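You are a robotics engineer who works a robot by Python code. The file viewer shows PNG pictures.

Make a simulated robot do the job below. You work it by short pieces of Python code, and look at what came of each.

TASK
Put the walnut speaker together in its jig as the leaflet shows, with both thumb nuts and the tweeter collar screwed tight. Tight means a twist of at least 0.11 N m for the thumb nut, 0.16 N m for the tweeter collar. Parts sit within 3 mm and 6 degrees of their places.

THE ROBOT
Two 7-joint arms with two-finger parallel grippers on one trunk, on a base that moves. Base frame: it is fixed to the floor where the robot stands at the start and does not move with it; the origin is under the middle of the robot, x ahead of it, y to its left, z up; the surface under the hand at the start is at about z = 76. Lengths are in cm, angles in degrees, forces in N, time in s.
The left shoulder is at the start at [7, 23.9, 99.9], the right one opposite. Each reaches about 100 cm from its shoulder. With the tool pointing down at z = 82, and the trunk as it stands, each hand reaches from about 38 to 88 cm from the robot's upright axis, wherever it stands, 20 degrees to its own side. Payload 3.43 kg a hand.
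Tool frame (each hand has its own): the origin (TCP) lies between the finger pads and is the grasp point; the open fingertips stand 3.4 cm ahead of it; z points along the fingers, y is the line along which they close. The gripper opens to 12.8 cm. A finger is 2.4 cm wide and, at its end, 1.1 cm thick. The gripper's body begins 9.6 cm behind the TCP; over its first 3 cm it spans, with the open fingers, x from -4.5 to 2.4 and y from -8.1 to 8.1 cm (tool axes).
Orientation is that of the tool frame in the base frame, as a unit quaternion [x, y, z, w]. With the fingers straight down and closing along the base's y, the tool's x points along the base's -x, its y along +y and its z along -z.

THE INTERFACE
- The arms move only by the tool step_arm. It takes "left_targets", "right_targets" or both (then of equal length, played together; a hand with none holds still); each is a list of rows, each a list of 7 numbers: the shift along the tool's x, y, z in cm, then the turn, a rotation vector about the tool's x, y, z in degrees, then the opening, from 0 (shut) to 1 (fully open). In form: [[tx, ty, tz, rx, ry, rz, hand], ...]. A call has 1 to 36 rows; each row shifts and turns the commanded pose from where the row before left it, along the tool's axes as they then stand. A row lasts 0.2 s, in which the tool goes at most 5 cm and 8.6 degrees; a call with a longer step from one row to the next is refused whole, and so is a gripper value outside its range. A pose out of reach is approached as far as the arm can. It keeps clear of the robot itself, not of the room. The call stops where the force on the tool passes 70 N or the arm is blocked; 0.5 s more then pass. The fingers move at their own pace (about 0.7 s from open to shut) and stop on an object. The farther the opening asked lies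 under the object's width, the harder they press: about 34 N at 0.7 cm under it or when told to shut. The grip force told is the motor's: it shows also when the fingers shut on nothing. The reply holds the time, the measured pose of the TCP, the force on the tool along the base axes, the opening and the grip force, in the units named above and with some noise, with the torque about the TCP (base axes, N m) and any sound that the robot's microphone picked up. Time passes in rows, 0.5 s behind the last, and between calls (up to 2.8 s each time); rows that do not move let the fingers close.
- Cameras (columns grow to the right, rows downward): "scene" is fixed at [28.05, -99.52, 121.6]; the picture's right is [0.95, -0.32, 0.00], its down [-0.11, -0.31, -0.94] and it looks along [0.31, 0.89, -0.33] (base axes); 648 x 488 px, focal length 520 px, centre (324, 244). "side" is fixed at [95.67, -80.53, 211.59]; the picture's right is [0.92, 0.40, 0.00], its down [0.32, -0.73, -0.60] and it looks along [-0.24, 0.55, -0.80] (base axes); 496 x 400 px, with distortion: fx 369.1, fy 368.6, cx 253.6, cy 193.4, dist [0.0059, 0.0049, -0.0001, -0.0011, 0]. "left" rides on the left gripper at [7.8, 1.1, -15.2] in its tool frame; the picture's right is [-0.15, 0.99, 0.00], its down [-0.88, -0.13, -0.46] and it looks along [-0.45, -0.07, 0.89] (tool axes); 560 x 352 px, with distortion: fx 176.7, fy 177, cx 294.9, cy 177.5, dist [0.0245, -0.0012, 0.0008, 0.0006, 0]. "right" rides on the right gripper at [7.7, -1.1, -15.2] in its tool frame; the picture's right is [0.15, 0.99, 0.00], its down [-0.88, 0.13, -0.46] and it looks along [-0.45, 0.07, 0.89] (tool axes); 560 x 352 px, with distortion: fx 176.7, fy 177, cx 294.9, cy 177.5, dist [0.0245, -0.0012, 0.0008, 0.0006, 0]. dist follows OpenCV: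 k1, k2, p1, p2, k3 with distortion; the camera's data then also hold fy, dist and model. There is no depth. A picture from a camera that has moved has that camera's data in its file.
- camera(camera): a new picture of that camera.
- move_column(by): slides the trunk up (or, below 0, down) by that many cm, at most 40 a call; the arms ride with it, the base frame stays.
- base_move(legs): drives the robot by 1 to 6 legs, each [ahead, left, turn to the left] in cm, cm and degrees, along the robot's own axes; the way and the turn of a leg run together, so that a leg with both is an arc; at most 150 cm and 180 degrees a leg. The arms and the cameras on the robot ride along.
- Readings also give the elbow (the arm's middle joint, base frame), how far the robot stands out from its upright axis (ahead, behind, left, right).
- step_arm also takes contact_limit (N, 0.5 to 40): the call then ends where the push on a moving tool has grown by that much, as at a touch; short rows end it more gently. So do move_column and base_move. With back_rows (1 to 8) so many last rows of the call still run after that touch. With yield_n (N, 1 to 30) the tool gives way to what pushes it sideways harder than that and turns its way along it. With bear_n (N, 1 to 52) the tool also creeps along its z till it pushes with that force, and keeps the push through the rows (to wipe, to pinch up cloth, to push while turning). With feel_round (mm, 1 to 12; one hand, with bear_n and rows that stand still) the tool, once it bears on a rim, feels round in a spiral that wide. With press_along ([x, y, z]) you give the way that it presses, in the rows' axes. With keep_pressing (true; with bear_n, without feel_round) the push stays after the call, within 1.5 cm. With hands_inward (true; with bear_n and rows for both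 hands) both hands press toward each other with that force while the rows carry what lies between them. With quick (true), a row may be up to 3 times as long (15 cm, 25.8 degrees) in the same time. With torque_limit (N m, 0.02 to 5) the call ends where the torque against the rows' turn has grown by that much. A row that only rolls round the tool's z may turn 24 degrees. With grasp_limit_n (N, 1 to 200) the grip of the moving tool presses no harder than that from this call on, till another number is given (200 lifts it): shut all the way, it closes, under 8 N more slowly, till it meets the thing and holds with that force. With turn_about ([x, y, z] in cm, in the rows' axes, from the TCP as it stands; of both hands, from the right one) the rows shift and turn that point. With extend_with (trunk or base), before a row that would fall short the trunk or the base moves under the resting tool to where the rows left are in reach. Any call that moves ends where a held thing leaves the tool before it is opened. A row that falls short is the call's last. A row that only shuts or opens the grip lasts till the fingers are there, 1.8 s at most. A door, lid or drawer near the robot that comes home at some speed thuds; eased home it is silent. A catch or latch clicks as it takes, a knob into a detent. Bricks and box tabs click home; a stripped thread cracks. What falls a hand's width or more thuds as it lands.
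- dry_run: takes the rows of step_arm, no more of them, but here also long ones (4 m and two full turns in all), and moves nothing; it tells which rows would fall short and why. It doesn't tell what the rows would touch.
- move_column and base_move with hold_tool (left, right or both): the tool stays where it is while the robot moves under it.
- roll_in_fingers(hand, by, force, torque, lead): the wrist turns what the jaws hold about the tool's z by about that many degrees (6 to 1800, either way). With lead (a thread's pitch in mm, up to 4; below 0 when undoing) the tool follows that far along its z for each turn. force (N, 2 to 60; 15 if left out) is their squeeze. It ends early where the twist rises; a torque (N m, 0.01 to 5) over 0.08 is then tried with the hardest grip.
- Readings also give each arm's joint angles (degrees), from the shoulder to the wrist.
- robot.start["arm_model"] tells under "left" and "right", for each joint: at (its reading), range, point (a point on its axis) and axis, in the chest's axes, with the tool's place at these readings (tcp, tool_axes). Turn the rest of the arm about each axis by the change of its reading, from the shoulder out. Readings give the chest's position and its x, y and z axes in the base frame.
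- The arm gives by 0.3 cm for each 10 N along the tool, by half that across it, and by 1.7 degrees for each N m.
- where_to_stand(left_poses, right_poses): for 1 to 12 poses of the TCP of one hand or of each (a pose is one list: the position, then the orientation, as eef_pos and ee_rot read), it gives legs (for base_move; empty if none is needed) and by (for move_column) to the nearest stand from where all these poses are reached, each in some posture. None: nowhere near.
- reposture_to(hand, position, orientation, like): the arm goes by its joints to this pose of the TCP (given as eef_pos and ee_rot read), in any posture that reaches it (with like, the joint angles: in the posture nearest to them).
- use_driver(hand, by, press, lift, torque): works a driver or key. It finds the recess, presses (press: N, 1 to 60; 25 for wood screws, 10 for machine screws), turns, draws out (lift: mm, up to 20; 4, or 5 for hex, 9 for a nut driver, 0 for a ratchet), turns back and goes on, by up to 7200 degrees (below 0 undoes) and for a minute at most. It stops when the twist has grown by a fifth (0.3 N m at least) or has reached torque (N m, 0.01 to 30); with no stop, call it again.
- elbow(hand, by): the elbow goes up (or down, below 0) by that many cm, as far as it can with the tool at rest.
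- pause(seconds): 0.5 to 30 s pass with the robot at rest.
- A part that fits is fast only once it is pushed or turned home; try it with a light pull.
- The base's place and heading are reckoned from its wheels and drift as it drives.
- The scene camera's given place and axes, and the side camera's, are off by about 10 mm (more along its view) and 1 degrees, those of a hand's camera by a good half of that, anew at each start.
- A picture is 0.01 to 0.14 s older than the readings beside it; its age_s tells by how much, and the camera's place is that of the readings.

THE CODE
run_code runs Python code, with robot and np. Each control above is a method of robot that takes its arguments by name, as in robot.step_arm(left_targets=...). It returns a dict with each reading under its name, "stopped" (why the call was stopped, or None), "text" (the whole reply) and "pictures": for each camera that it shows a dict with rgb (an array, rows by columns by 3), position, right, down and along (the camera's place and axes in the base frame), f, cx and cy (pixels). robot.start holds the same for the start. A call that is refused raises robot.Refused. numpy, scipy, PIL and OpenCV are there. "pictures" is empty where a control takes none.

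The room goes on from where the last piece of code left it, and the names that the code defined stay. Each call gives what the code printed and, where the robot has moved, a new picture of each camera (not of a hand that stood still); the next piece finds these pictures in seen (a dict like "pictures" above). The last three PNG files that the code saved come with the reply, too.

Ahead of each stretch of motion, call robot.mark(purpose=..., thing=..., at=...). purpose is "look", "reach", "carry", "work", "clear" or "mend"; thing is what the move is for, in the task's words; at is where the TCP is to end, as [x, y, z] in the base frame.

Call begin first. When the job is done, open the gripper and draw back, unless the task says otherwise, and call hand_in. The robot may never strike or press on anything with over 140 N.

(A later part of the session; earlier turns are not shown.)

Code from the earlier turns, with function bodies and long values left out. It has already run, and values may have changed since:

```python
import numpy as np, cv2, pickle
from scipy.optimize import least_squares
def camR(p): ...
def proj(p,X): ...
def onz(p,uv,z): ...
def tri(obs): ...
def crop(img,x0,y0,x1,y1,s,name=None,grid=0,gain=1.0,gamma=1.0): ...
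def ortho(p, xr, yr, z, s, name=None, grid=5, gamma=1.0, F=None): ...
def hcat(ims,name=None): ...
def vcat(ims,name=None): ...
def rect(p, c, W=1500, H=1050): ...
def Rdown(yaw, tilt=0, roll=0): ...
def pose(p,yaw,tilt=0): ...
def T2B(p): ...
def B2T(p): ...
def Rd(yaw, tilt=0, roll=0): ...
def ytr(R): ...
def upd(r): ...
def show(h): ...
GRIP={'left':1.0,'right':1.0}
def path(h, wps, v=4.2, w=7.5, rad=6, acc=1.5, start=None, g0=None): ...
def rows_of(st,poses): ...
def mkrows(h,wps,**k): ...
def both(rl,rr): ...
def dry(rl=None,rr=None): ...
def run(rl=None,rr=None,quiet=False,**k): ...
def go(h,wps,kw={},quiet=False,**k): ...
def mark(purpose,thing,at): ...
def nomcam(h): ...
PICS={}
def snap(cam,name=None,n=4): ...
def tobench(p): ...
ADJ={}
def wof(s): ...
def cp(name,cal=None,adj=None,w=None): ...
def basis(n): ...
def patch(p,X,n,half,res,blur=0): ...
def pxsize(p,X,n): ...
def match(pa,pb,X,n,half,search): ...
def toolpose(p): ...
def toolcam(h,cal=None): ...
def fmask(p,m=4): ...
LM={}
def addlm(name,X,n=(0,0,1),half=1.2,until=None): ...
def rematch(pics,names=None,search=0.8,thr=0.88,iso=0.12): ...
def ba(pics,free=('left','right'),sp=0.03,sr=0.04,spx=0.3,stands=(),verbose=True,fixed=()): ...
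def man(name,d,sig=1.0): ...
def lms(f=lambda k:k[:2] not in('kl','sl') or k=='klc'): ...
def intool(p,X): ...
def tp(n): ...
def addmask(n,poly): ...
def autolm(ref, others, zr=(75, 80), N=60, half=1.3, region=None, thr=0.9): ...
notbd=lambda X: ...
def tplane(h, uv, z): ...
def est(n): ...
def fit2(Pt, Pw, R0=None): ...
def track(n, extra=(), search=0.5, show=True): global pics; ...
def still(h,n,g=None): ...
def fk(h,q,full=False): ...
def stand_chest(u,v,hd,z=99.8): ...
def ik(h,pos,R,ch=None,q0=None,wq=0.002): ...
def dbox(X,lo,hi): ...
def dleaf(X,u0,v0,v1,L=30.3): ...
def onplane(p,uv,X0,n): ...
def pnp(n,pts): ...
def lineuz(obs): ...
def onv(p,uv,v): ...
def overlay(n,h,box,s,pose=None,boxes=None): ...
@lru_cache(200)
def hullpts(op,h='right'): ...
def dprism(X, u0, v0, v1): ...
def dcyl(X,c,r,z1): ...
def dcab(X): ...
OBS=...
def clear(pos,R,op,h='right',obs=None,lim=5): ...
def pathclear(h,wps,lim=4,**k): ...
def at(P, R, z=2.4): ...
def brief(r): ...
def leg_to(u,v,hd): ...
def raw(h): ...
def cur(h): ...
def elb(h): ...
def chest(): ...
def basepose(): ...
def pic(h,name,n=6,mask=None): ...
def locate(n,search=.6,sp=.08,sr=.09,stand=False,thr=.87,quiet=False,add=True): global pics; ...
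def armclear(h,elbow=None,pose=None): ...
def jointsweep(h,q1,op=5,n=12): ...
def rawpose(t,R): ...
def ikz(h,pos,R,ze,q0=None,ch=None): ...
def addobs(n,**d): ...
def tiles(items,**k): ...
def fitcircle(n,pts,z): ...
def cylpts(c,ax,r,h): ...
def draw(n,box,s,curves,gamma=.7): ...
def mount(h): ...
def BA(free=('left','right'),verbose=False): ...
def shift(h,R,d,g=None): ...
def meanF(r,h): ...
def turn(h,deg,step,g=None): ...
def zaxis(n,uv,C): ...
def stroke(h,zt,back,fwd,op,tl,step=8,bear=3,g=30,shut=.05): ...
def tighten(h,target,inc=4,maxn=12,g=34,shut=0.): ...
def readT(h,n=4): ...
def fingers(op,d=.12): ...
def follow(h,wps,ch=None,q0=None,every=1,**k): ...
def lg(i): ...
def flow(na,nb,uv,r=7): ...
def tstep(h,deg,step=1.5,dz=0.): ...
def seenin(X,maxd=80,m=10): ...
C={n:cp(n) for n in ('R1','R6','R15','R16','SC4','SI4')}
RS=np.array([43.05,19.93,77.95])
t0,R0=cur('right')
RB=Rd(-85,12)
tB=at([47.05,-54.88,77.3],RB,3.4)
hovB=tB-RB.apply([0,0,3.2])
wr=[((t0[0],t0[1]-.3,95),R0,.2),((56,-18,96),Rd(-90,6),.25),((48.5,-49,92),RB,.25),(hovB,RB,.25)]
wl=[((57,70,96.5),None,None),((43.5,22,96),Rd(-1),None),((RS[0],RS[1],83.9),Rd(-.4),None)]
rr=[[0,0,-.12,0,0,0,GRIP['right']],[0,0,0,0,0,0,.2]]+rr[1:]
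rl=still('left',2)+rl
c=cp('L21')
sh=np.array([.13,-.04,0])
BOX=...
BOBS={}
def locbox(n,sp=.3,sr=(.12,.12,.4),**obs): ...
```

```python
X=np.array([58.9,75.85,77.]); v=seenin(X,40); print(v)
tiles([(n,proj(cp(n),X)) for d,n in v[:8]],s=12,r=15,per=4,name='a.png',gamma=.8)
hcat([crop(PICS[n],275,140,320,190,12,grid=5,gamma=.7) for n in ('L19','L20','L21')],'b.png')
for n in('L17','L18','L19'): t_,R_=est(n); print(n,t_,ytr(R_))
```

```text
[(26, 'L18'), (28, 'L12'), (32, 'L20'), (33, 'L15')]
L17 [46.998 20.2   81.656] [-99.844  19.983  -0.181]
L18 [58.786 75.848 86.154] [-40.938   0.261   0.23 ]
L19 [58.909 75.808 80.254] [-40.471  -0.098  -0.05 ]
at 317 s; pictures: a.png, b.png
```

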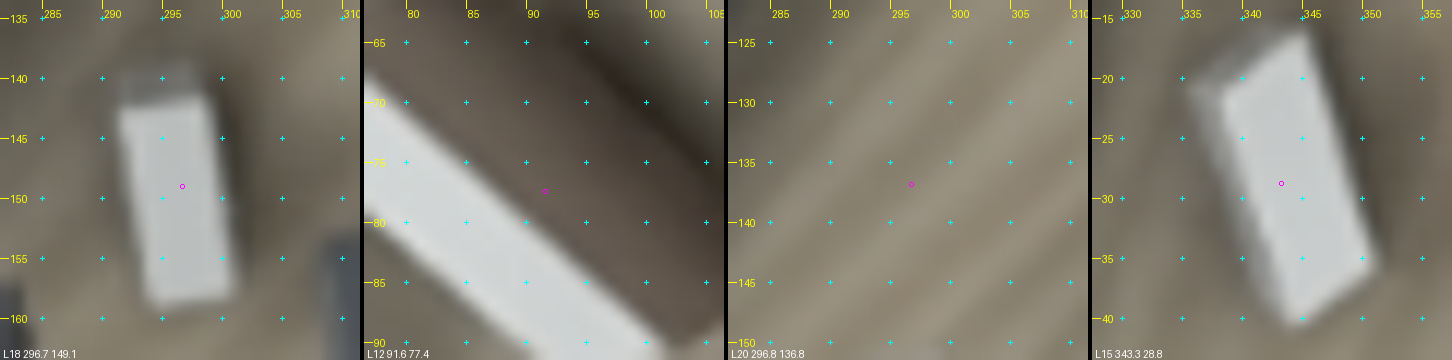

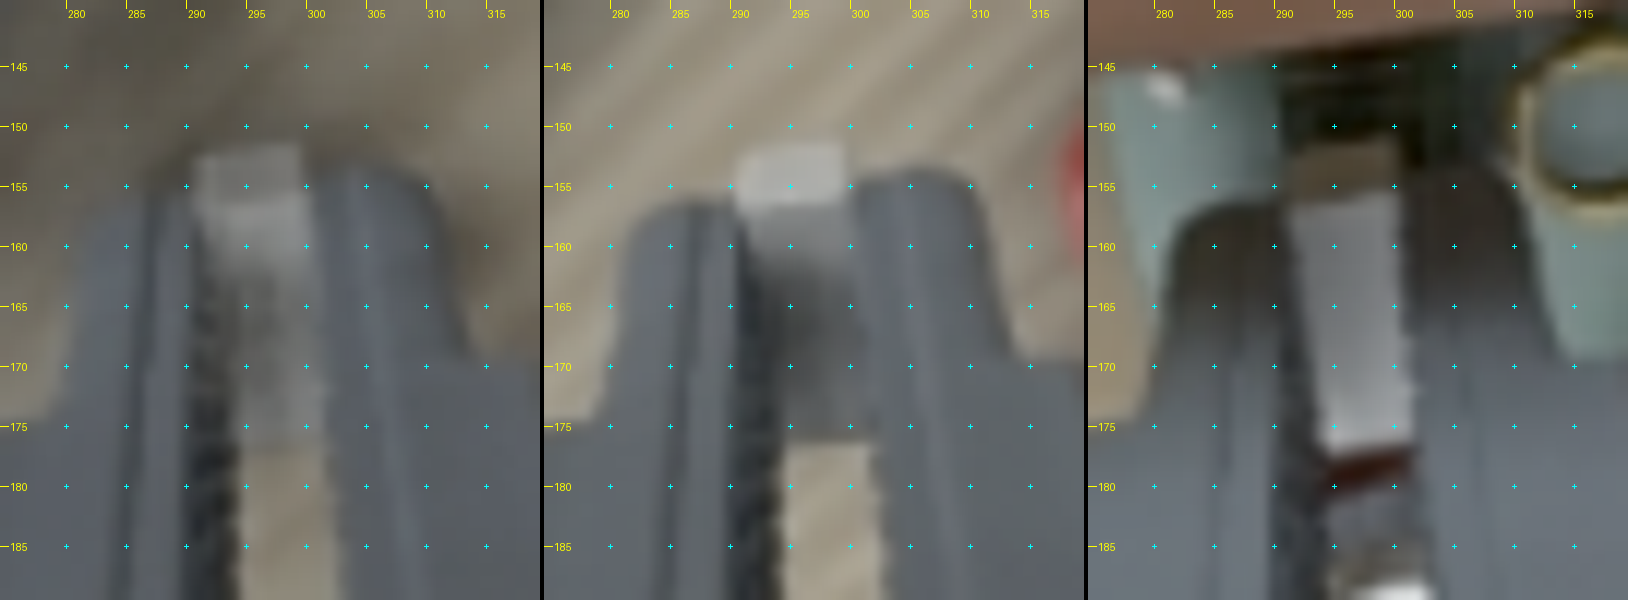

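```python
U18=[(291.3,142.6),(298.9,141.3),(301.2,158.2),(294,159.6)]; U15=[(338,21.3),(345,16),(351.4,35.7),(344.3,40.7)]; U19=[(291.2,157),(300.3,155.7),(302,176),(293.8,177.2)]
for z in(77.4,77.6,77.8,78.,78.2):
    o=[onz(cp(n),U,z) for n,U in(('L18',U18),('L15',U15),('L19',U19))]
    print(z,[x.mean(0)[:2].round(2) for x in o],[round(float(np.linalg.norm((x[0]+x[1]-x[2]-x[3])/2)),2) for x in o])
print('bottom near edge',onz(cp('L18'),[(291.3,139.8),(298.2,138.6)],75.96).mean(0),onz(cp('L19'),[(290.8,152.4),(299.6,151.2)],75.96).mean(0))
for z in (77.6,77.8,78.): print(onz(cp('L18'),U18[:2],z).mean(0),onz(cp('L19'),U19[:2],z).mean(0))
```

```text
77.4 [array([58.92, 75.74]), array([58.98, 75.92]), array([58.92, 75.76])] [2.54, 2.44, 2.48]
77.6 [array([58.88, 75.79]), array([58.92, 75.92]), array([58.86, 75.82])] [2.52, 2.43, 2.46]
77.8 [array([58.83, 75.84]), array([58.86, 75.92]), array([58.8 , 75.88])] [2.49, 2.41, 2.43]
78.0 [array([58.78, 75.88]), array([58.8 , 75.92]), array([58.74, 75.95])] [2.47, 2.39, 2.4]
78.2 [array([58.73, 75.93]), array([58.75, 75.92]), array([58.68, 76.01])] [2.45, 2.38, 2.37]
bottom near edge [57.941 76.542 75.96 ] [57.949 76.589 75.96 ]
[57.927 76.612 77.6  ] [57.957 76.657 77.6  ]
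[57.888 76.654 77.8  ] [57.907 76.712 77.8  ]
[57.849 76.696 78.   ] [57.857 76.766 78.   ]
at 317 s; pictures: none, as the robot has not moved
```

```python
tr,Rr=locate('R50',sp=.12); C['R50']=cp('R50')
Bt,e=tri([(C['R15'],(128.0,40.6)),(C['R1'],(113.2,80)),(C['R50'],(290.7,159.8))]); print('blue top',Bt,e)
Bt=onz(C['R50'],(290.7,159.8),Bt[2]); print(Bt,'base check',zaxis('R50',(291.6,142.3),Bt[:2]+np.array([-.08,.9])))
tB=at([Bt[0],Bt[1]+.1,77.3],Rr,3.4); dB=Rr.inv().apply(tB-tr); print('right move',dB,clear(tB,Rr,3.2))
resT=np.array([.1,0,4.3]); t,R=est('L21'); B=t+R.apply(resT); d=np.r_[42.95-B[0],19.93-B[1],-.35]; print(B,d)
dR=(R.inv()*Rd(-.4)).as_rotvec(degrees=True); print(dR)
rl=[shift('left',R,d)]+still('left',5)
rr=[[float(dB[0])/2,float(dB[1])/2,.6,0,0,0,.25],[float(dB[0])/2,float(dB[1])/2,1.,0,0,0,.24],[0,0,float(dB[2]-2.),0,0,0,.23],[0,0,.4,0,0,0,.22]]+still('right',1,.22)+[[0,0,0,0,0,0,.05]]+still('right',1,.05)
mark('reach','blue capacitor',tB)
run(rl,rr,grasp_limit_n=30)
pic('left','L22',8); pic('right','R51',8); c=cp('L22')
tiles([('L22',proj(c,BOX[k])) for k in ['pNR','ringB','ringY','NL','boxNL','boxNLi','boxNRi']],s=11,r=12,per=4,name='a.png')
crop(PICS['R51'],250,120,330,200,10,'c.png',grid=5,gamma=.7)
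```

```text
R50 few matches 0
R50 0 pts, med px -1.00 adj None tool [ 46.75  -53.602  83.544] [-85.241  12.008  -0.07 ] 
blue top [ 47.043 -54.75   78.845] [array([-0. , -0.7]), array([-0. ,  0.2]), array([ 0.2, -0.1])]
[ 47.03  -54.772  78.845] base check [ 46.827 -53.89   76.195]
right move [0.233 0.197 2.934] {'table': (1.1, 'finger'), 'kettle': (3.6, 'bump')}
[43.087 19.844 79.297] [-0.137  0.086 -0.35 ]
[0.281 0.132 0.174]
>> None ["left joints allow a turn about the tool's z of: [280.0, -110.0]", "right joints allow a turn about the tool's z of: [200.0, -130.0]"]
left p [42.83 19.95 83.31] ytr [-0.49  0.06  0.34] open 0.91 gf 29.7 F [ 0.  -0.2  0.1] T [0.01 0.01 0.  ] q [45.7, 45.7, -76.8, 134.0, 54.4, -96.2, 74.1] elb [ 31.  52. 105.]
right p [ 46.86 -53.81  80.58] ytr [-85.25  11.91  -0.06] open 1.66 gf 24.8 F [-0.4  0.1  1.5] T [ 0.01  0.05 -0.03] q [72.6, 87.7, -117.6, 124.4, -128.6, 64.2, -35.5] elb [ 29. -69. 124.]
at 319 s; pictures: scene, right, left, side, a.png, c.png
```

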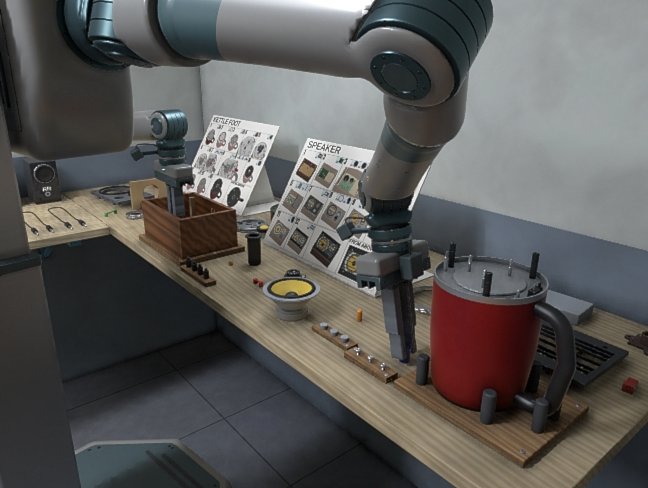

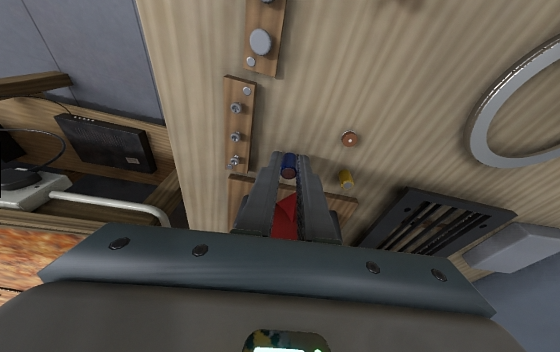

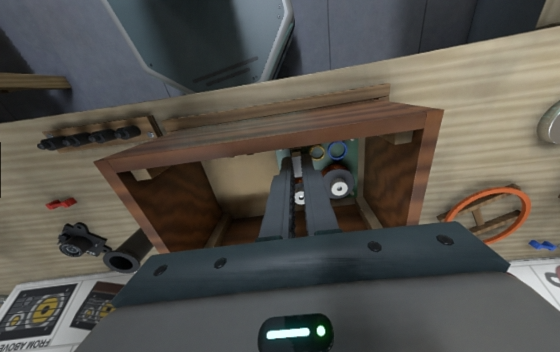

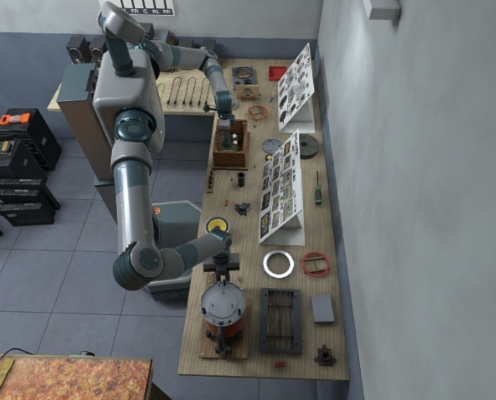

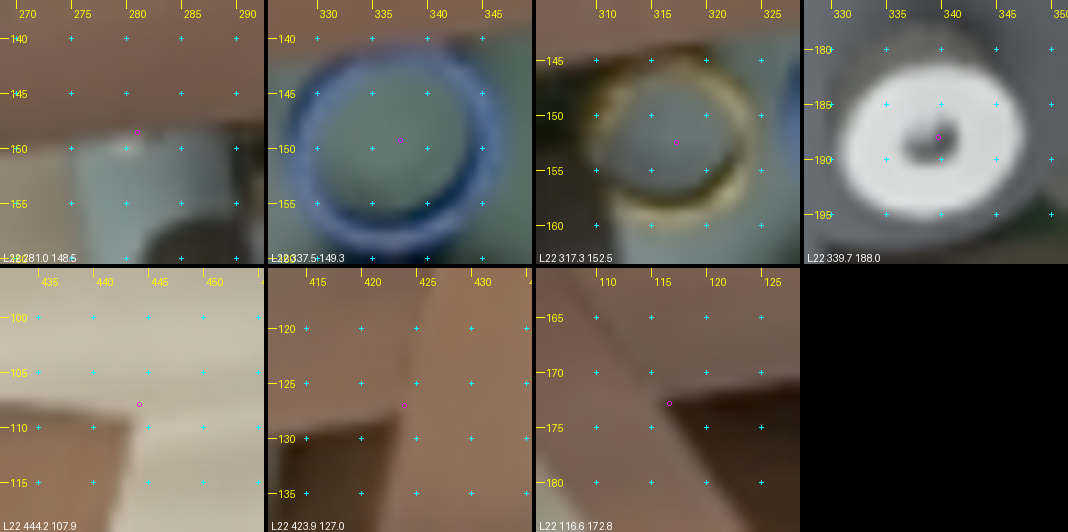

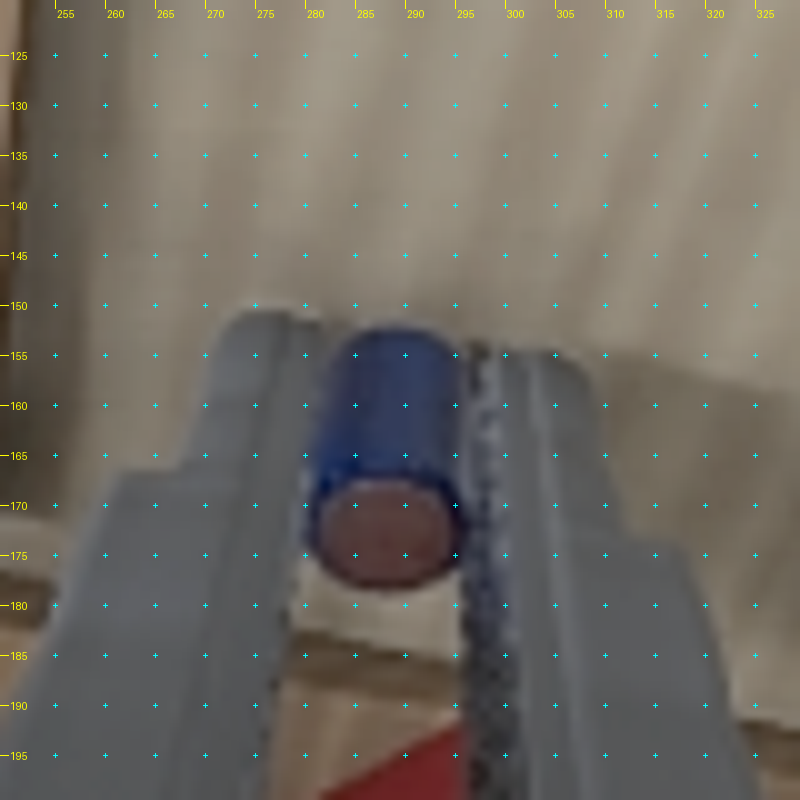

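```python
t,R=locbox('L22',ringB=(337.2,149.8),ringY=(317,152.7),NL=(339.1,188.4),boxNL=(443.8,109.1),boxNLi=(423.6,127.6),boxNRi=(116.3,172.6))
B=t+R.apply(resT); d=np.r_[42.95-B[0],19.93-B[1],-.1]; print(B,d)
mark('carry','resistor',(42.95,19.93,82.25))
r=run(rl=[shift('left',R,d)]+still('left',1)+[shift('left',R,[0,0,-.18])]*6,contact_limit=4)
pic('left','L23',8); c=cp('L23')
tiles([('L23',proj(c,BOX[k])) for k in ['ringB','ringY','NL','boxNL','boxNLi','boxNRi']],s=11,r=12,per=6,name='a.png')
crop(PICS['L23'],265,130,335,195,12,'b.png',grid=5,gamma=.7)
```

```text
L22 adj [-0.02 -0.    0.    0.01  0.01  0.2 ] res {'ringB': [0.1, -0.2], 'ringY': [0.1, 0.0], 'NL': [0.3, -0.0], 'boxNL': [-0.0, -0.1], 'boxNLi': [-0.1, 0.3], 'boxNRi': [-0.1, -0.0]} tool [43.001 19.916 83.289] [-0.406  0.082  0.202]
[42.907 19.932 78.989] [ 0.043 -0.002 -0.1  ]
>> None ["left joints allow a turn about the tool's z of: [280.0, -110.0]"]
left p [43.08 19.99 82.17] ytr [-0.49  0.06  0.34] open 0.91 gf 30.1 F [ 0.6 -0.4  0.1] T [ 0.01 -0.05  0.  ] q [44.8, 45.6, -77.3, 132.8, 53.1, -95.3, 73.4] elb [ 31.  51. 105.]
at 321 s; pictures: scene, left, side, a.png, b.png
```

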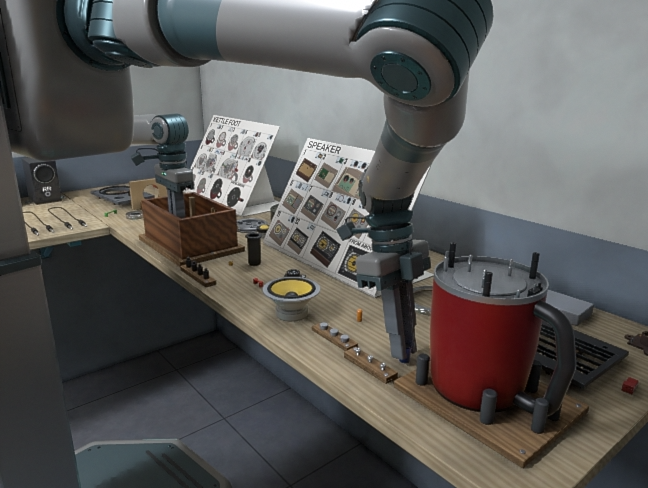

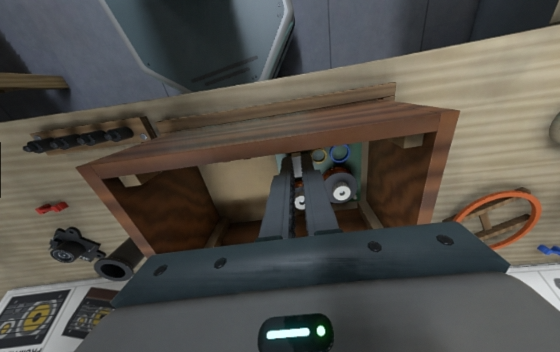

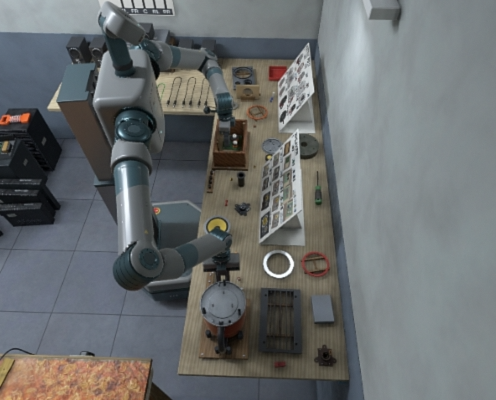

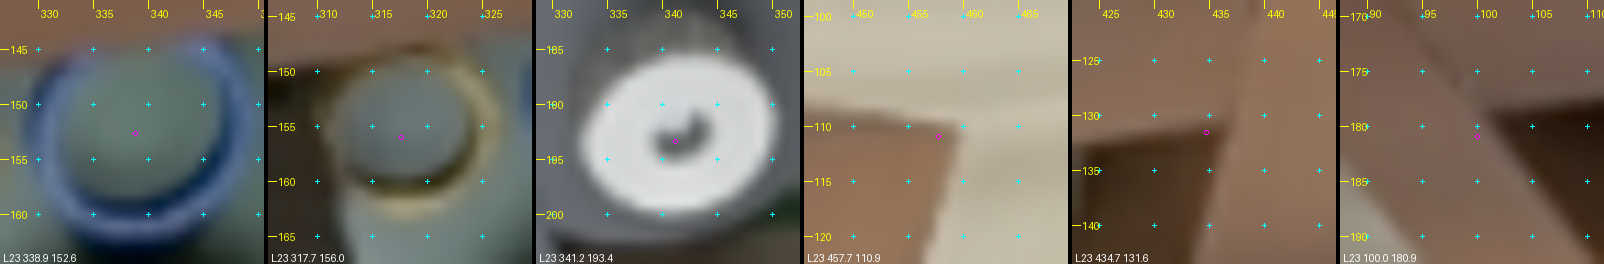

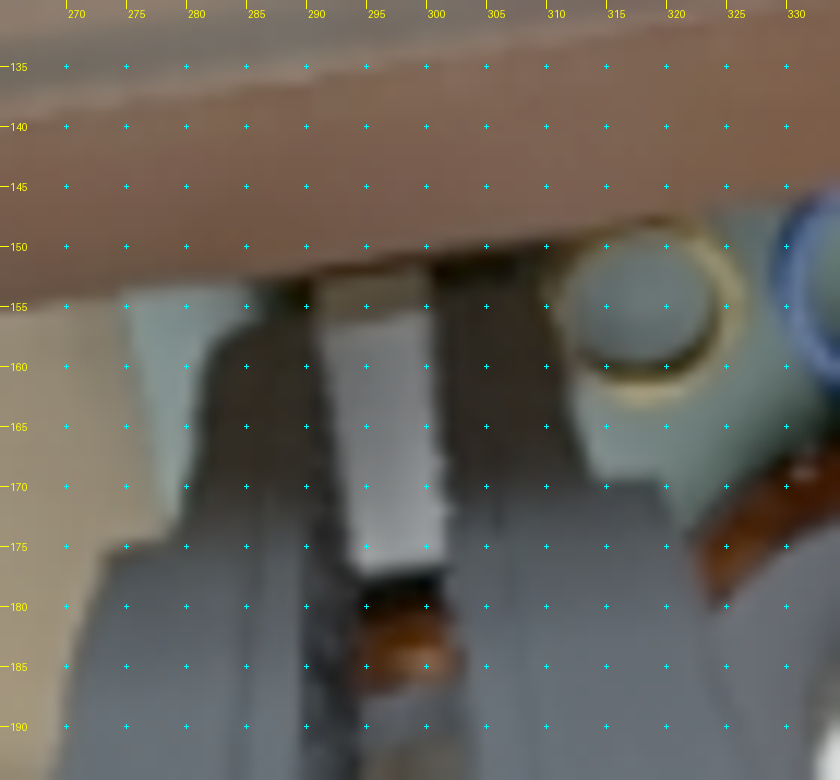

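```python
mark('work','resistor',(42.95,19.93,82.1))
r=run(rl=still('left',4),bear_n=8)
pic('left','L24',8); c=cp('L24')
t,R=locbox('L23',ringB=(339.3,152.7),NL=(341.6,192.7),boxNL=(459.7,109.7),boxNLi=(436.8,130.5),boxNRi=(101,179.1)); print(t+R.apply(resT))
print('flow nut',flow('L23','L24',(341.6,192.7),8),'rim',flow('L23','L24',(436.8,130.5),6),'res',flow('L23','L24',(297,176),4))
```

```text
>> None ["left joints allow a turn about the tool's z of: [280.0, -110.0]", 'heard: snap']
left p [43.01 19.99 82.14] ytr [-0.49 -0.07  0.25] open 0.91 gf 29.8 F [0.3 2.7 7.8] T [ 0.01  0.11 -0.02] q [44.8, 45.4, -77.3, 132.6, 53.1, -95.3, 73.2] elb [ 31.  51. 105.]
L23 adj [ 0.07 -0.12  0.03  0.01  0.03  0.18] res {'ringB': [0.4, -0.6], 'NL': [0.3, 0.1], 'boxNL': [0.0, 0.1], 'boxNLi': [-0.3, 0.0], 'boxNRi': [-0.1, 0.0]} tool [43.06  19.888 82.206] [-0.45   0.103  0.193]
[42.968 19.903 77.905]
flow nut [0.019 0.057] rim [ 0.741 -0.6  ] res [ 0.002 -0.021]
at 322 s; pictures: scene, side
```

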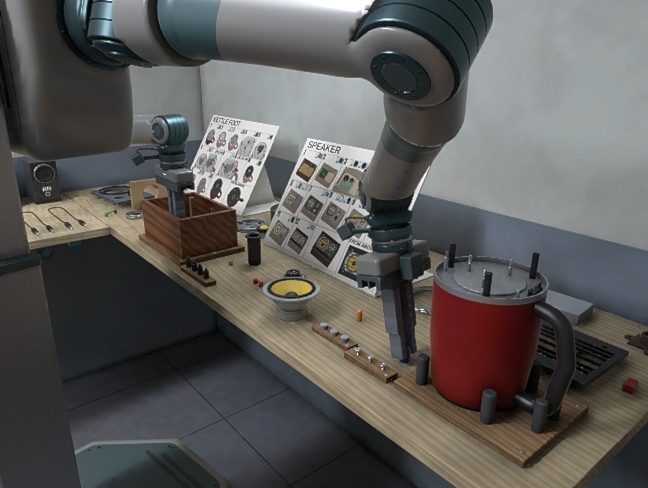

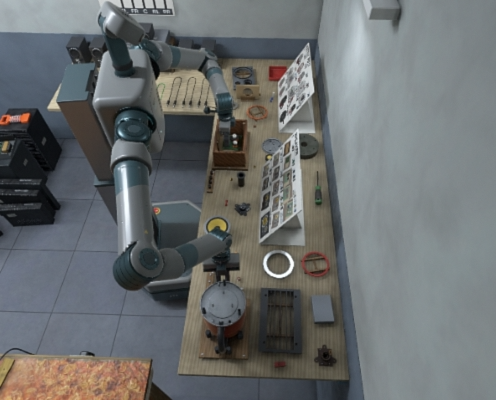

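```python
locate('L20',sp=.15)
X=np.array([52.3,58.8,83.]); v=seenin(X,55,25); print(v)
tiles([(n,proj(cp(n),X)) for d,n in v[:8]],s=3,r=75,per=4,name='a.png',gamma=.8)
```

```text
L20 11 pts, med px 0.21 adj [-0.044  0.086 -0.064 -0.006  0.008 -0.009] tool [58.874 75.717 92.284] [-40.598  -0.092  -0.048] 
[(29, 'L18'), (32, 'L11'), (32, 'L15'), (34, 'L20'), (37, 'L1'), (39, 'L2'), (47, 'L10'), (47, 'LE0')]
at 322 s; pictures: a.png
```

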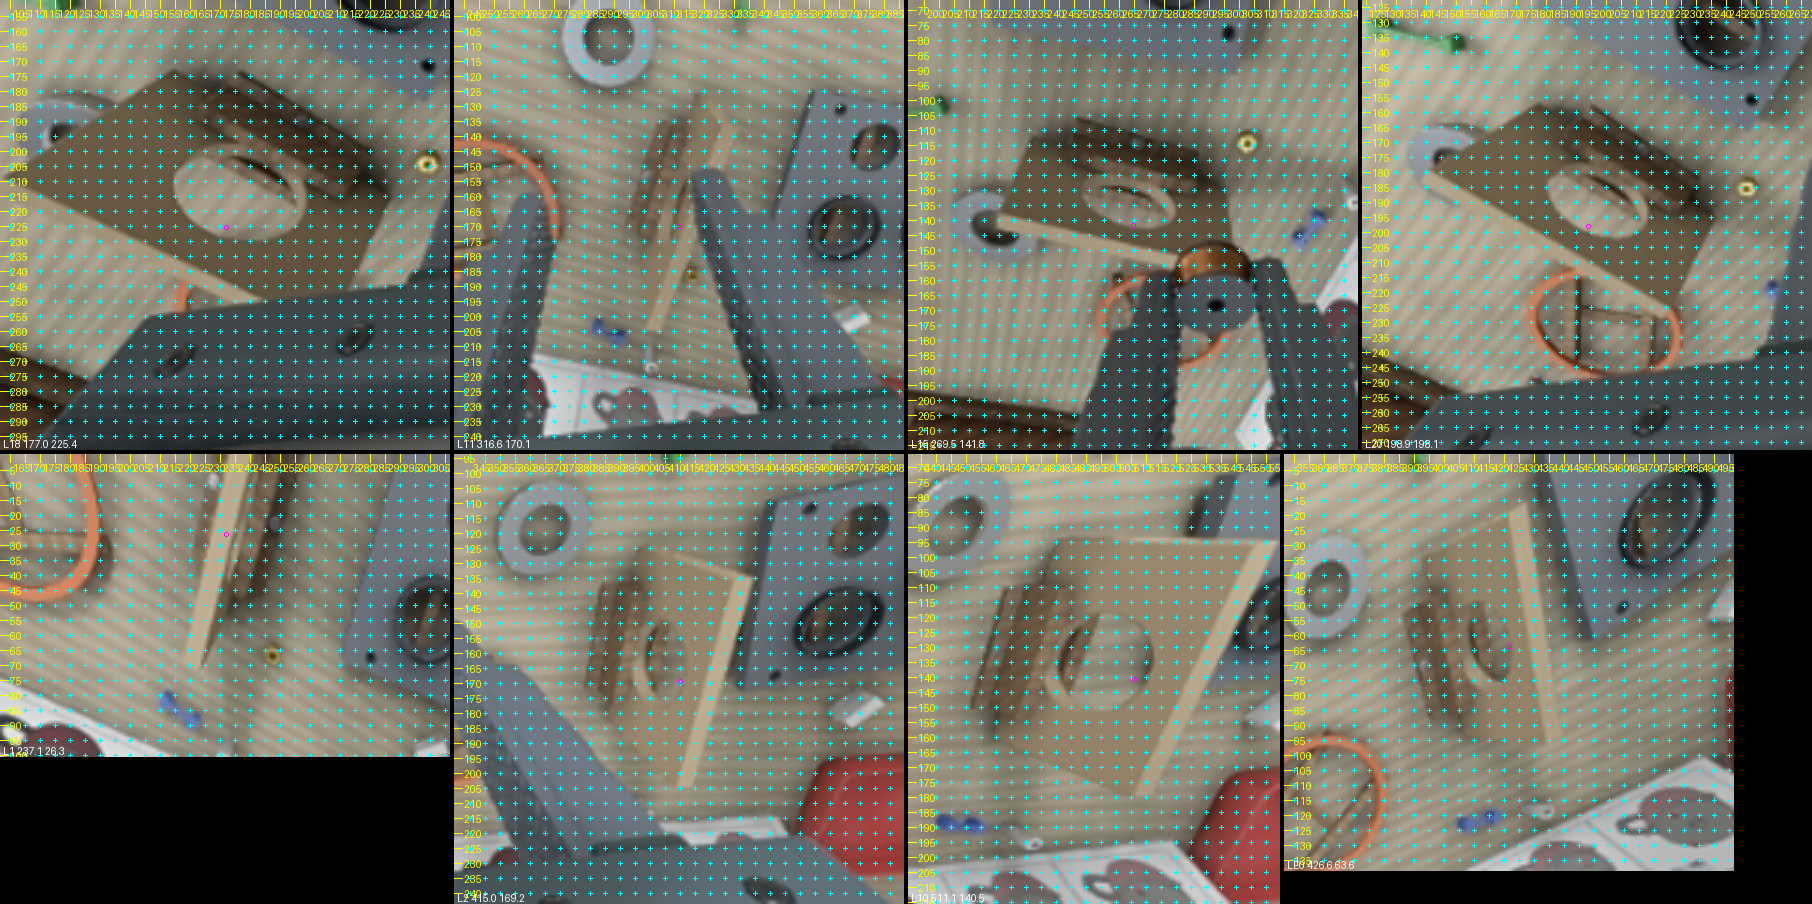

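```python
tiles([('L20',np.array(u,float)) for u in [(144,181),(225,226),(183,157),(240,196)]]+[('L2',np.array(u,float)) for u in [(436,136),(416,205)]]+[('L10',np.array(u,float)) for u in [(555,95),(512,179)]]+[('L11',np.array(u,float)) for u in [(326,126),(308,205)]]+[('L15',np.array((220,139.)))]+[('L1',np.array((226,70.)))],s=12,r=11,per=6,name='a.png',gamma=.9)
```

```text
at 322 s; pictures: a.png
```

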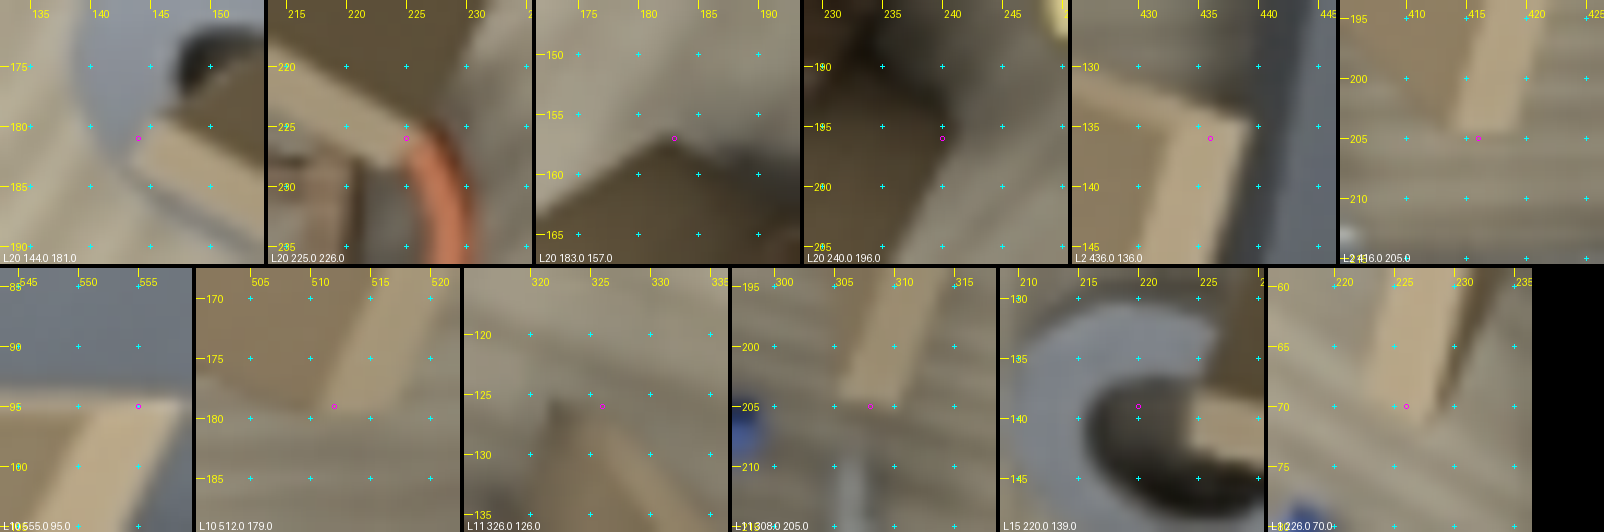

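```python
A_,e=tri([(cp('L20'),(144.8,180.8)),(cp('L2'),(436.3,134.9)),(cp('L10'),(555.3,94.9)),(cp('L15'),(224.1,140.3))]); print('near top',A_,e)
B_,e=tri([(cp('L20'),(225.1,226.8)),(cp('L2'),(416.3,204.5)),(cp('L10'),(514,179)),(cp('L11'),(308.1,204.6)),(cp('L1'),(225.1,70.8))]); print('far top',B_,e)
print('len',np.linalg.norm(A_-B_),'yaw',np.degrees(np.arctan2(*(B_-A_)[[1,0]])),'mid',(A_+B_)/2)
print('thick',np.linalg.norm(np.diff(onz(cp('L1'),[(222.4,70.1),(227.8,71.4)],B_[2]),axis=0)))
print('bottom corners',zaxis('L20',(182.7,156.6),A_[:2]+[0,.4]),zaxis('L20',(241,195),B_[:2]+[0,.4]))
hcat([crop(PICS['R30'],170,110,205,170,8,grid=5,gamma=.7),crop(PICS['R30'],365,140,405,195,8,grid=5,gamma=.7),crop(PICS['R41'],215,20,255,85,8,grid=5,gamma=.7),crop(PICS['R41'],390,60,430,110,8,grid=5,gamma=.7)],'a.png')
```

```text
near top [45.437 58.886 85.543] [array([-0.3,  0.2]), array([-0., -0.]), array([-0. , -0.1]), array([ 0.2, -0.2])]
far top [58.236 58.813 85.551] [array([-0.,  0.]), array([ 0.2, -0.2]), array([-0.2,  0.6]), array([-0.1, -0.1]), array([ 0.2, -0.2])]
len 12.79981399884533 yaw -0.32392724708285003 mid [51.837 58.85  85.547]
thick 0.8518229349471476
bottom corners [45.477 59.271 76.544] [58.174 59.2   76.585]
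at 322 s; pictures: a.png
```

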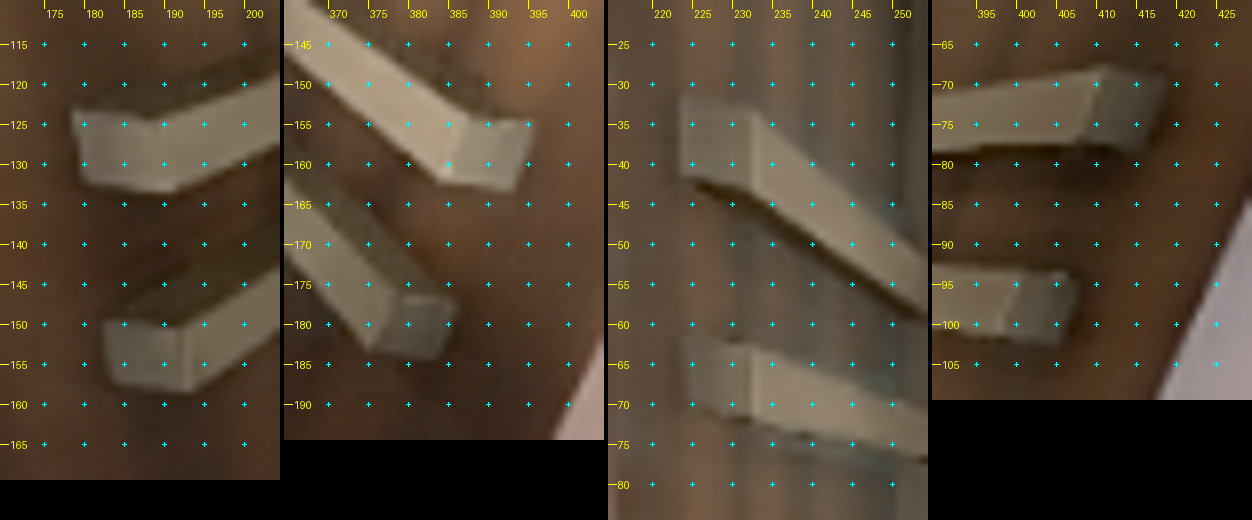

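```python
RAIL={'rNL':((184.3,128.3),(402.5,98)),'rNR':((187.6,154),(412.8,73)),'rFL':((390,158.5),(228.3,66.5)),'rFR':((380.7,180.3),(228,37.5))}
for k,(p,q) in RAIL.items():
    X,e=tri([(cp('R30'),p),(cp('R41'),q)]); BOX[k]=X; print(k,X,e)
print('slot centre',sum(BOX[k] for k in RAIL)/4,'yaw',np.degrees(np.arctan2(*((BOX['rFL']+BOX['rFR']-BOX['rNL']-BOX['rNR'])[[1,0]]))))
# blue cap in the tool frame
t51,R51=est('R51'); c=cp('R51')
for z in (78.66,78.85):
    top=onz(c,(288,172.3),z); print(z,top,R51.inv().apply(top-t51),'base edge',onz(c,(289.3,152.1),75.96))
print(t51,ytr(R51))
```

```text
rNL [39.086 16.699 85.823] [array([0.4, 0. ]), array([0.3, 0.1])]
rNR [39.072 15.186 85.822] [array([ 0.4, -0. ]), array([0.3, 0. ])]
rFL [51.22  16.607 85.656] [array([ 0.1, -0. ]), array([ 0.1, -0.1])]
rFR [51.178 15.092 85.708] [array([ 0.1, -0. ]), array([ 0., -0.])]
slot centre [45.139 15.896 85.752] yaw -0.4388942349961814
78.66 [ 46.967 -54.791  78.66 ] [-0.522 -0.006  2.025] base edge [ 46.79  -53.974  75.96 ]
78.85 [ 46.948 -54.648  78.85 ] [-0.42  -0.013  1.809] base edge [ 46.79  -53.974  75.96 ]
[ 46.899 -53.86   80.532] [-85.358  12.045  -0.033]
at 322 s; pictures: none, as the robot has not moved
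```

```python
blueT=R51.inv().apply(np.array([46.95,-54.85,75.96])-t51); blueAx=R51.inv().apply([0,0,1.]); print(blueT,blueAx,BOX['postFR'])
OB3={'walls':OBS['cab'],'posts':lambda X:np.minimum.reduce([dbox(X,(u0,v0,75),(u0+1.15,v0+1.15,85.95)) for u0 in(38.7,50.55) for v0 in(7.55,27.35)]),
 'lcoil':lambda X:dcyl(X,(46.34,24.41),2.14,79.95),'scoil':lambda X:dcyl(X,(46.9,19.84),1.5,79.9),'nuts':lambda X:np.minimum(dcyl(X,(46.34,24.41),.97,80.95),dcyl(X,(46.9,19.84),.97,80.95)),
 'res':lambda X:dbox(X,(41.7,19.4,77),(44.2,20.46,80.0)),'sock':lambda X:X[:,2]-78.55}
def cl3(t,R,op,obs=OB3): 
    X=t+R.apply(fingers(op)); return {k:round(float(f(X).min()),2) for k,f in obs.items()}
PB=np.array([42.46,24.86,77.92])
for yaw in list(range(-45,46,15))+list(range(135,226,15)):
    R=Rd(yaw,12.05); t=PB-R.apply(blueT); o=cl3(t,R,2.3); print(yaw,min(o.values()),{k:v for k,v in o.items() if v<1})
```

```text
[-0.015 -0.026  4.678] [-0.209 -0.001 -0.978] [50.954  8.099 86.08 ]
-45 -0.49 {'walls': -0.49, 'lcoil': 0.03, 'sock': 0.37}
-30 -0.36 {'walls': -0.36, 'posts': 0.59, 'lcoil': 0.55, 'sock': 0.37}
-15 -0.03 {'walls': -0.03, 'posts': 0.16, 'lcoil': 0.89, 'sock': 0.37}
0 -0.32 {'walls': 0.5, 'posts': -0.32, 'lcoil': 0.92, 'sock': 0.37}
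15 -0.05 {'walls': -0.05, 'posts': 0.25, 'lcoil': 0.6, 'sock': 0.37}
30 -0.34 {'walls': -0.34, 'posts': 0.64, 'lcoil': 0.11, 'sock': 0.37}
45 -0.43 {'walls': -0.43, 'posts': 0.78, 'lcoil': -0.39, 'nuts': 0.78, 'sock': 0.37}
135 -0.6 {'lcoil': -0.6, 'nuts': 0.22, 'sock': 0.37}
150 -0.17 {'lcoil': -0.17, 'nuts': 0.71, 'sock': 0.37}
165 0.12 {'walls': 0.88, 'lcoil': 0.12, 'sock': 0.37}
180 0.19 {'walls': 0.87, 'lcoil': 0.19, 'sock': 0.37}
195 -0.15 {'walls': 0.14, 'lcoil': -0.15, 'nuts': 0.76, 'sock': 0.37}
210 -0.54 {'walls': -0.32, 'lcoil': -0.54, 'nuts': 0.28, 'sock': 0.37}
225 -0.91 {'walls': -0.49, 'posts': 0.83, 'lcoil': -0.91, 'nuts': -0.01, 'sock': 0.37}
at 322 s; pictures: none, as the robot has not moved
```

```python
for yaw in(170,173,176,180):
    R=Rd(yaw,12.05); t=PB-R.apply(blueT); print(yaw,{k:v for k,v in cl3(t,R,1.8).items() if v<1},{k:v for k,v in cl3(t,R,2.4).items() if v<1})
RBi=Rd(175,12.05); SH=np.array([.1,-.02,0]); tBi=PB+SH-RBi.apply(blueT); hov=tBi+[0,0,2.4]
t0,R0=cur('right')
wr=[(t0+[0,2,8],None,None),((56,-22,96),Rd(-112,8),None),((hov[0]+.8,hov[1]-1.5,97),Rd(-182,12.05),None),(hov,RBi,None)]
print(pathclear('right',wr,rad=[5,20,6])); follow('right',wr,rad=[5,20,6],every=5)
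rr=still('right',2)+mkrows('right',wr,rad=[5,20,6],acc=2)+still('right',1)
tl,Rl=cur('left'); BR=np.array([51.84,58.85,85.55])
wl=[((tl[0],tl[1]+.3,96),None,.14),((BR[0],BR[1]-1,95),Rd(-.3),.2),((BR[0],BR[1],90.3),Rd(-.3),.2)]
print(pathclear('left',wl,rad=[6,4],g0=.14)); follow('left',wl,rad=[6,4],every=5)
rl=[[0,0,-.22,0,0,0,GRIP['left']],[0,0,0,0,0,0,.13]]+mkrows('left',wl,rad=[6,4],g0=.13,acc=2)
dry(rl,rr)
```

```text
170 {'lcoil': 0.18, 'sock': 0.37} {'walls': 0.81, 'lcoil': 0.28, 'sock': 0.37}
173 {'lcoil': 0.25, 'sock': 0.37} {'walls': 0.8, 'lcoil': 0.36, 'sock': 0.37}
176 {'lcoil': 0.21, 'sock': 0.37} {'walls': 0.8, 'lcoil': 0.32, 'sock': 0.37}
180 {'lcoil': 0.12, 'sock': 0.37} {'walls': 0.82, 'lcoil': 0.2, 'sock': 0.37}
{'table': (1.7, 'finger', [47.0, -54.0, 81.0]), 'kettle': (3.9, 'bump', [47.0, -54.0, 81.0]), 'cab': (1.7, 'finger', [44.0, 25.0, 86.0])}
0 [ 47. -53.  82.] [  74.   88. -117.  126. -127.   67.  -36.] e0.0 [ 28. -69. 125.] {}
5 [ 51. -39.  92.] [  83.   72. -106.  136. -110.   86.   -8.] e0.0 [ 40. -65. 124.] {}
10 [ 54. -19.  95.] [ 84.  43. -99. 130. -97.  90.  31.] e0.0 [ 55. -50. 123.] {}
15 [50.  1. 97.] [ 83.  16. -94. 115. -89.  90.  75.] e0.0 [ 61. -30. 122.] {}
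20 [45. 20. 96.] [ 80.  -8. -92.  93. -88.  86. 107.] e0.0 [ 58. -12. 120.] {}
24 [44. 25. 85.] [  71.  -14. -100.   80.  -96.   79.  109.] e0.0 [ 54.  -9. 113.] {}
{'table': (3.4, 'finger', [43.0, 20.0, 83.0]), 'cab': (3.0, 'finger', [43.0, 20.0, 83.0]), 'brace': (0.5, 'finger', [52.0, 59.0, 90.0])}
0 [43. 20. 83.] [ 46.  46. -77. 133.  55. -96.  73.] e0.0 [ 31.  52. 106.] {}
5 [45. 30. 96.] [ 57.  60. -65. 136.  75. -98.  63.] e0.0 [ 27.  58. 115.] {}
10 [50. 49. 95.] [ 55.  75. -62. 113.  80. -88.  28.] e0.0 [ 19.  62. 121.] {}
14 [52. 59. 90.] [ 53.  74. -64.  94.  80. -81.  10.] e0.0 [ 19.  62. 120.] {}
28 rows: every row is in reach
at 322 s; pictures: scene, side
```

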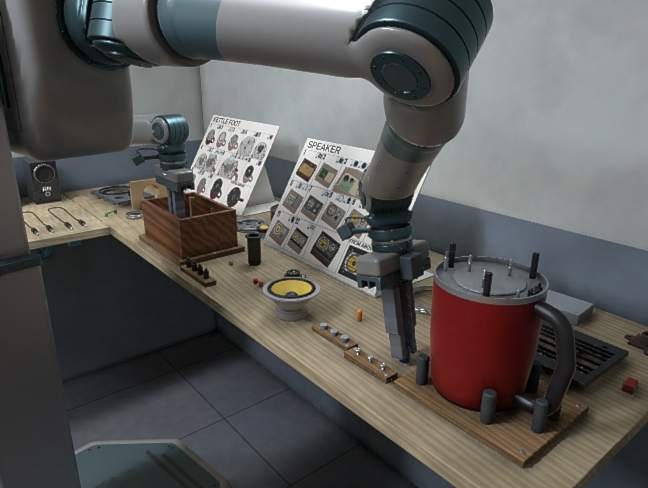

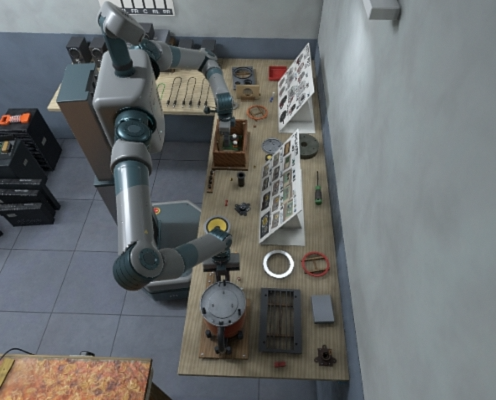

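```python
mark('carry','blue capacitor',tBi)
run(rl,rr)
pic('left','L25',8); pic('right','R52',8); c=cp('R52')
tiles([('R52',proj(c,BOX[k]+SH)) for k in ['pNR','pFR','ringY','NL','NR','boxNL','boxNLi','boxFL','boxFLi','boxFR','boxFRi','rFL']],s=11,r=12,per=6,name='a.png')
crop(PICS['R52'],230,95,350,200,9,'b.png',grid=5,gamma=.7)
crop(PICS['L25'],255,60,345,250,5,'c.png',grid=10,gamma=.8)
```

```text
>> None ["left joints allow a turn about the tool's z of: [180.0, -160.0]", "right joints allow a turn about the tool's z of: [60.0, -280.0]"]
left p [51.74 58.76 90.15] ytr [-0.13  0.05 -0.36] open 2.61 gf 0.1 F [ 0.4 -0.6 -0.4] T [ 0.01 -0.02  0.  ] q [55.8, 75.1, -67.5, 96.0, 80.5, -80.0, 11.7] elb [ 18.  62. 120.]
right p [43.28 24.71 84.76] ytr [175.31  12.08   0.04] open 1.66 gf 25.0 F [ 0.1 -0.   0.9] T [ 0.03 -0.03  0.01] q [71.3, -13.7, -100.1, 82.7, -96.2, 78.2, 110.1] elb [ 55.  -9. 114.]
at 329 s; pictures: scene, right, left, side, a.png, b.png, c.png
```

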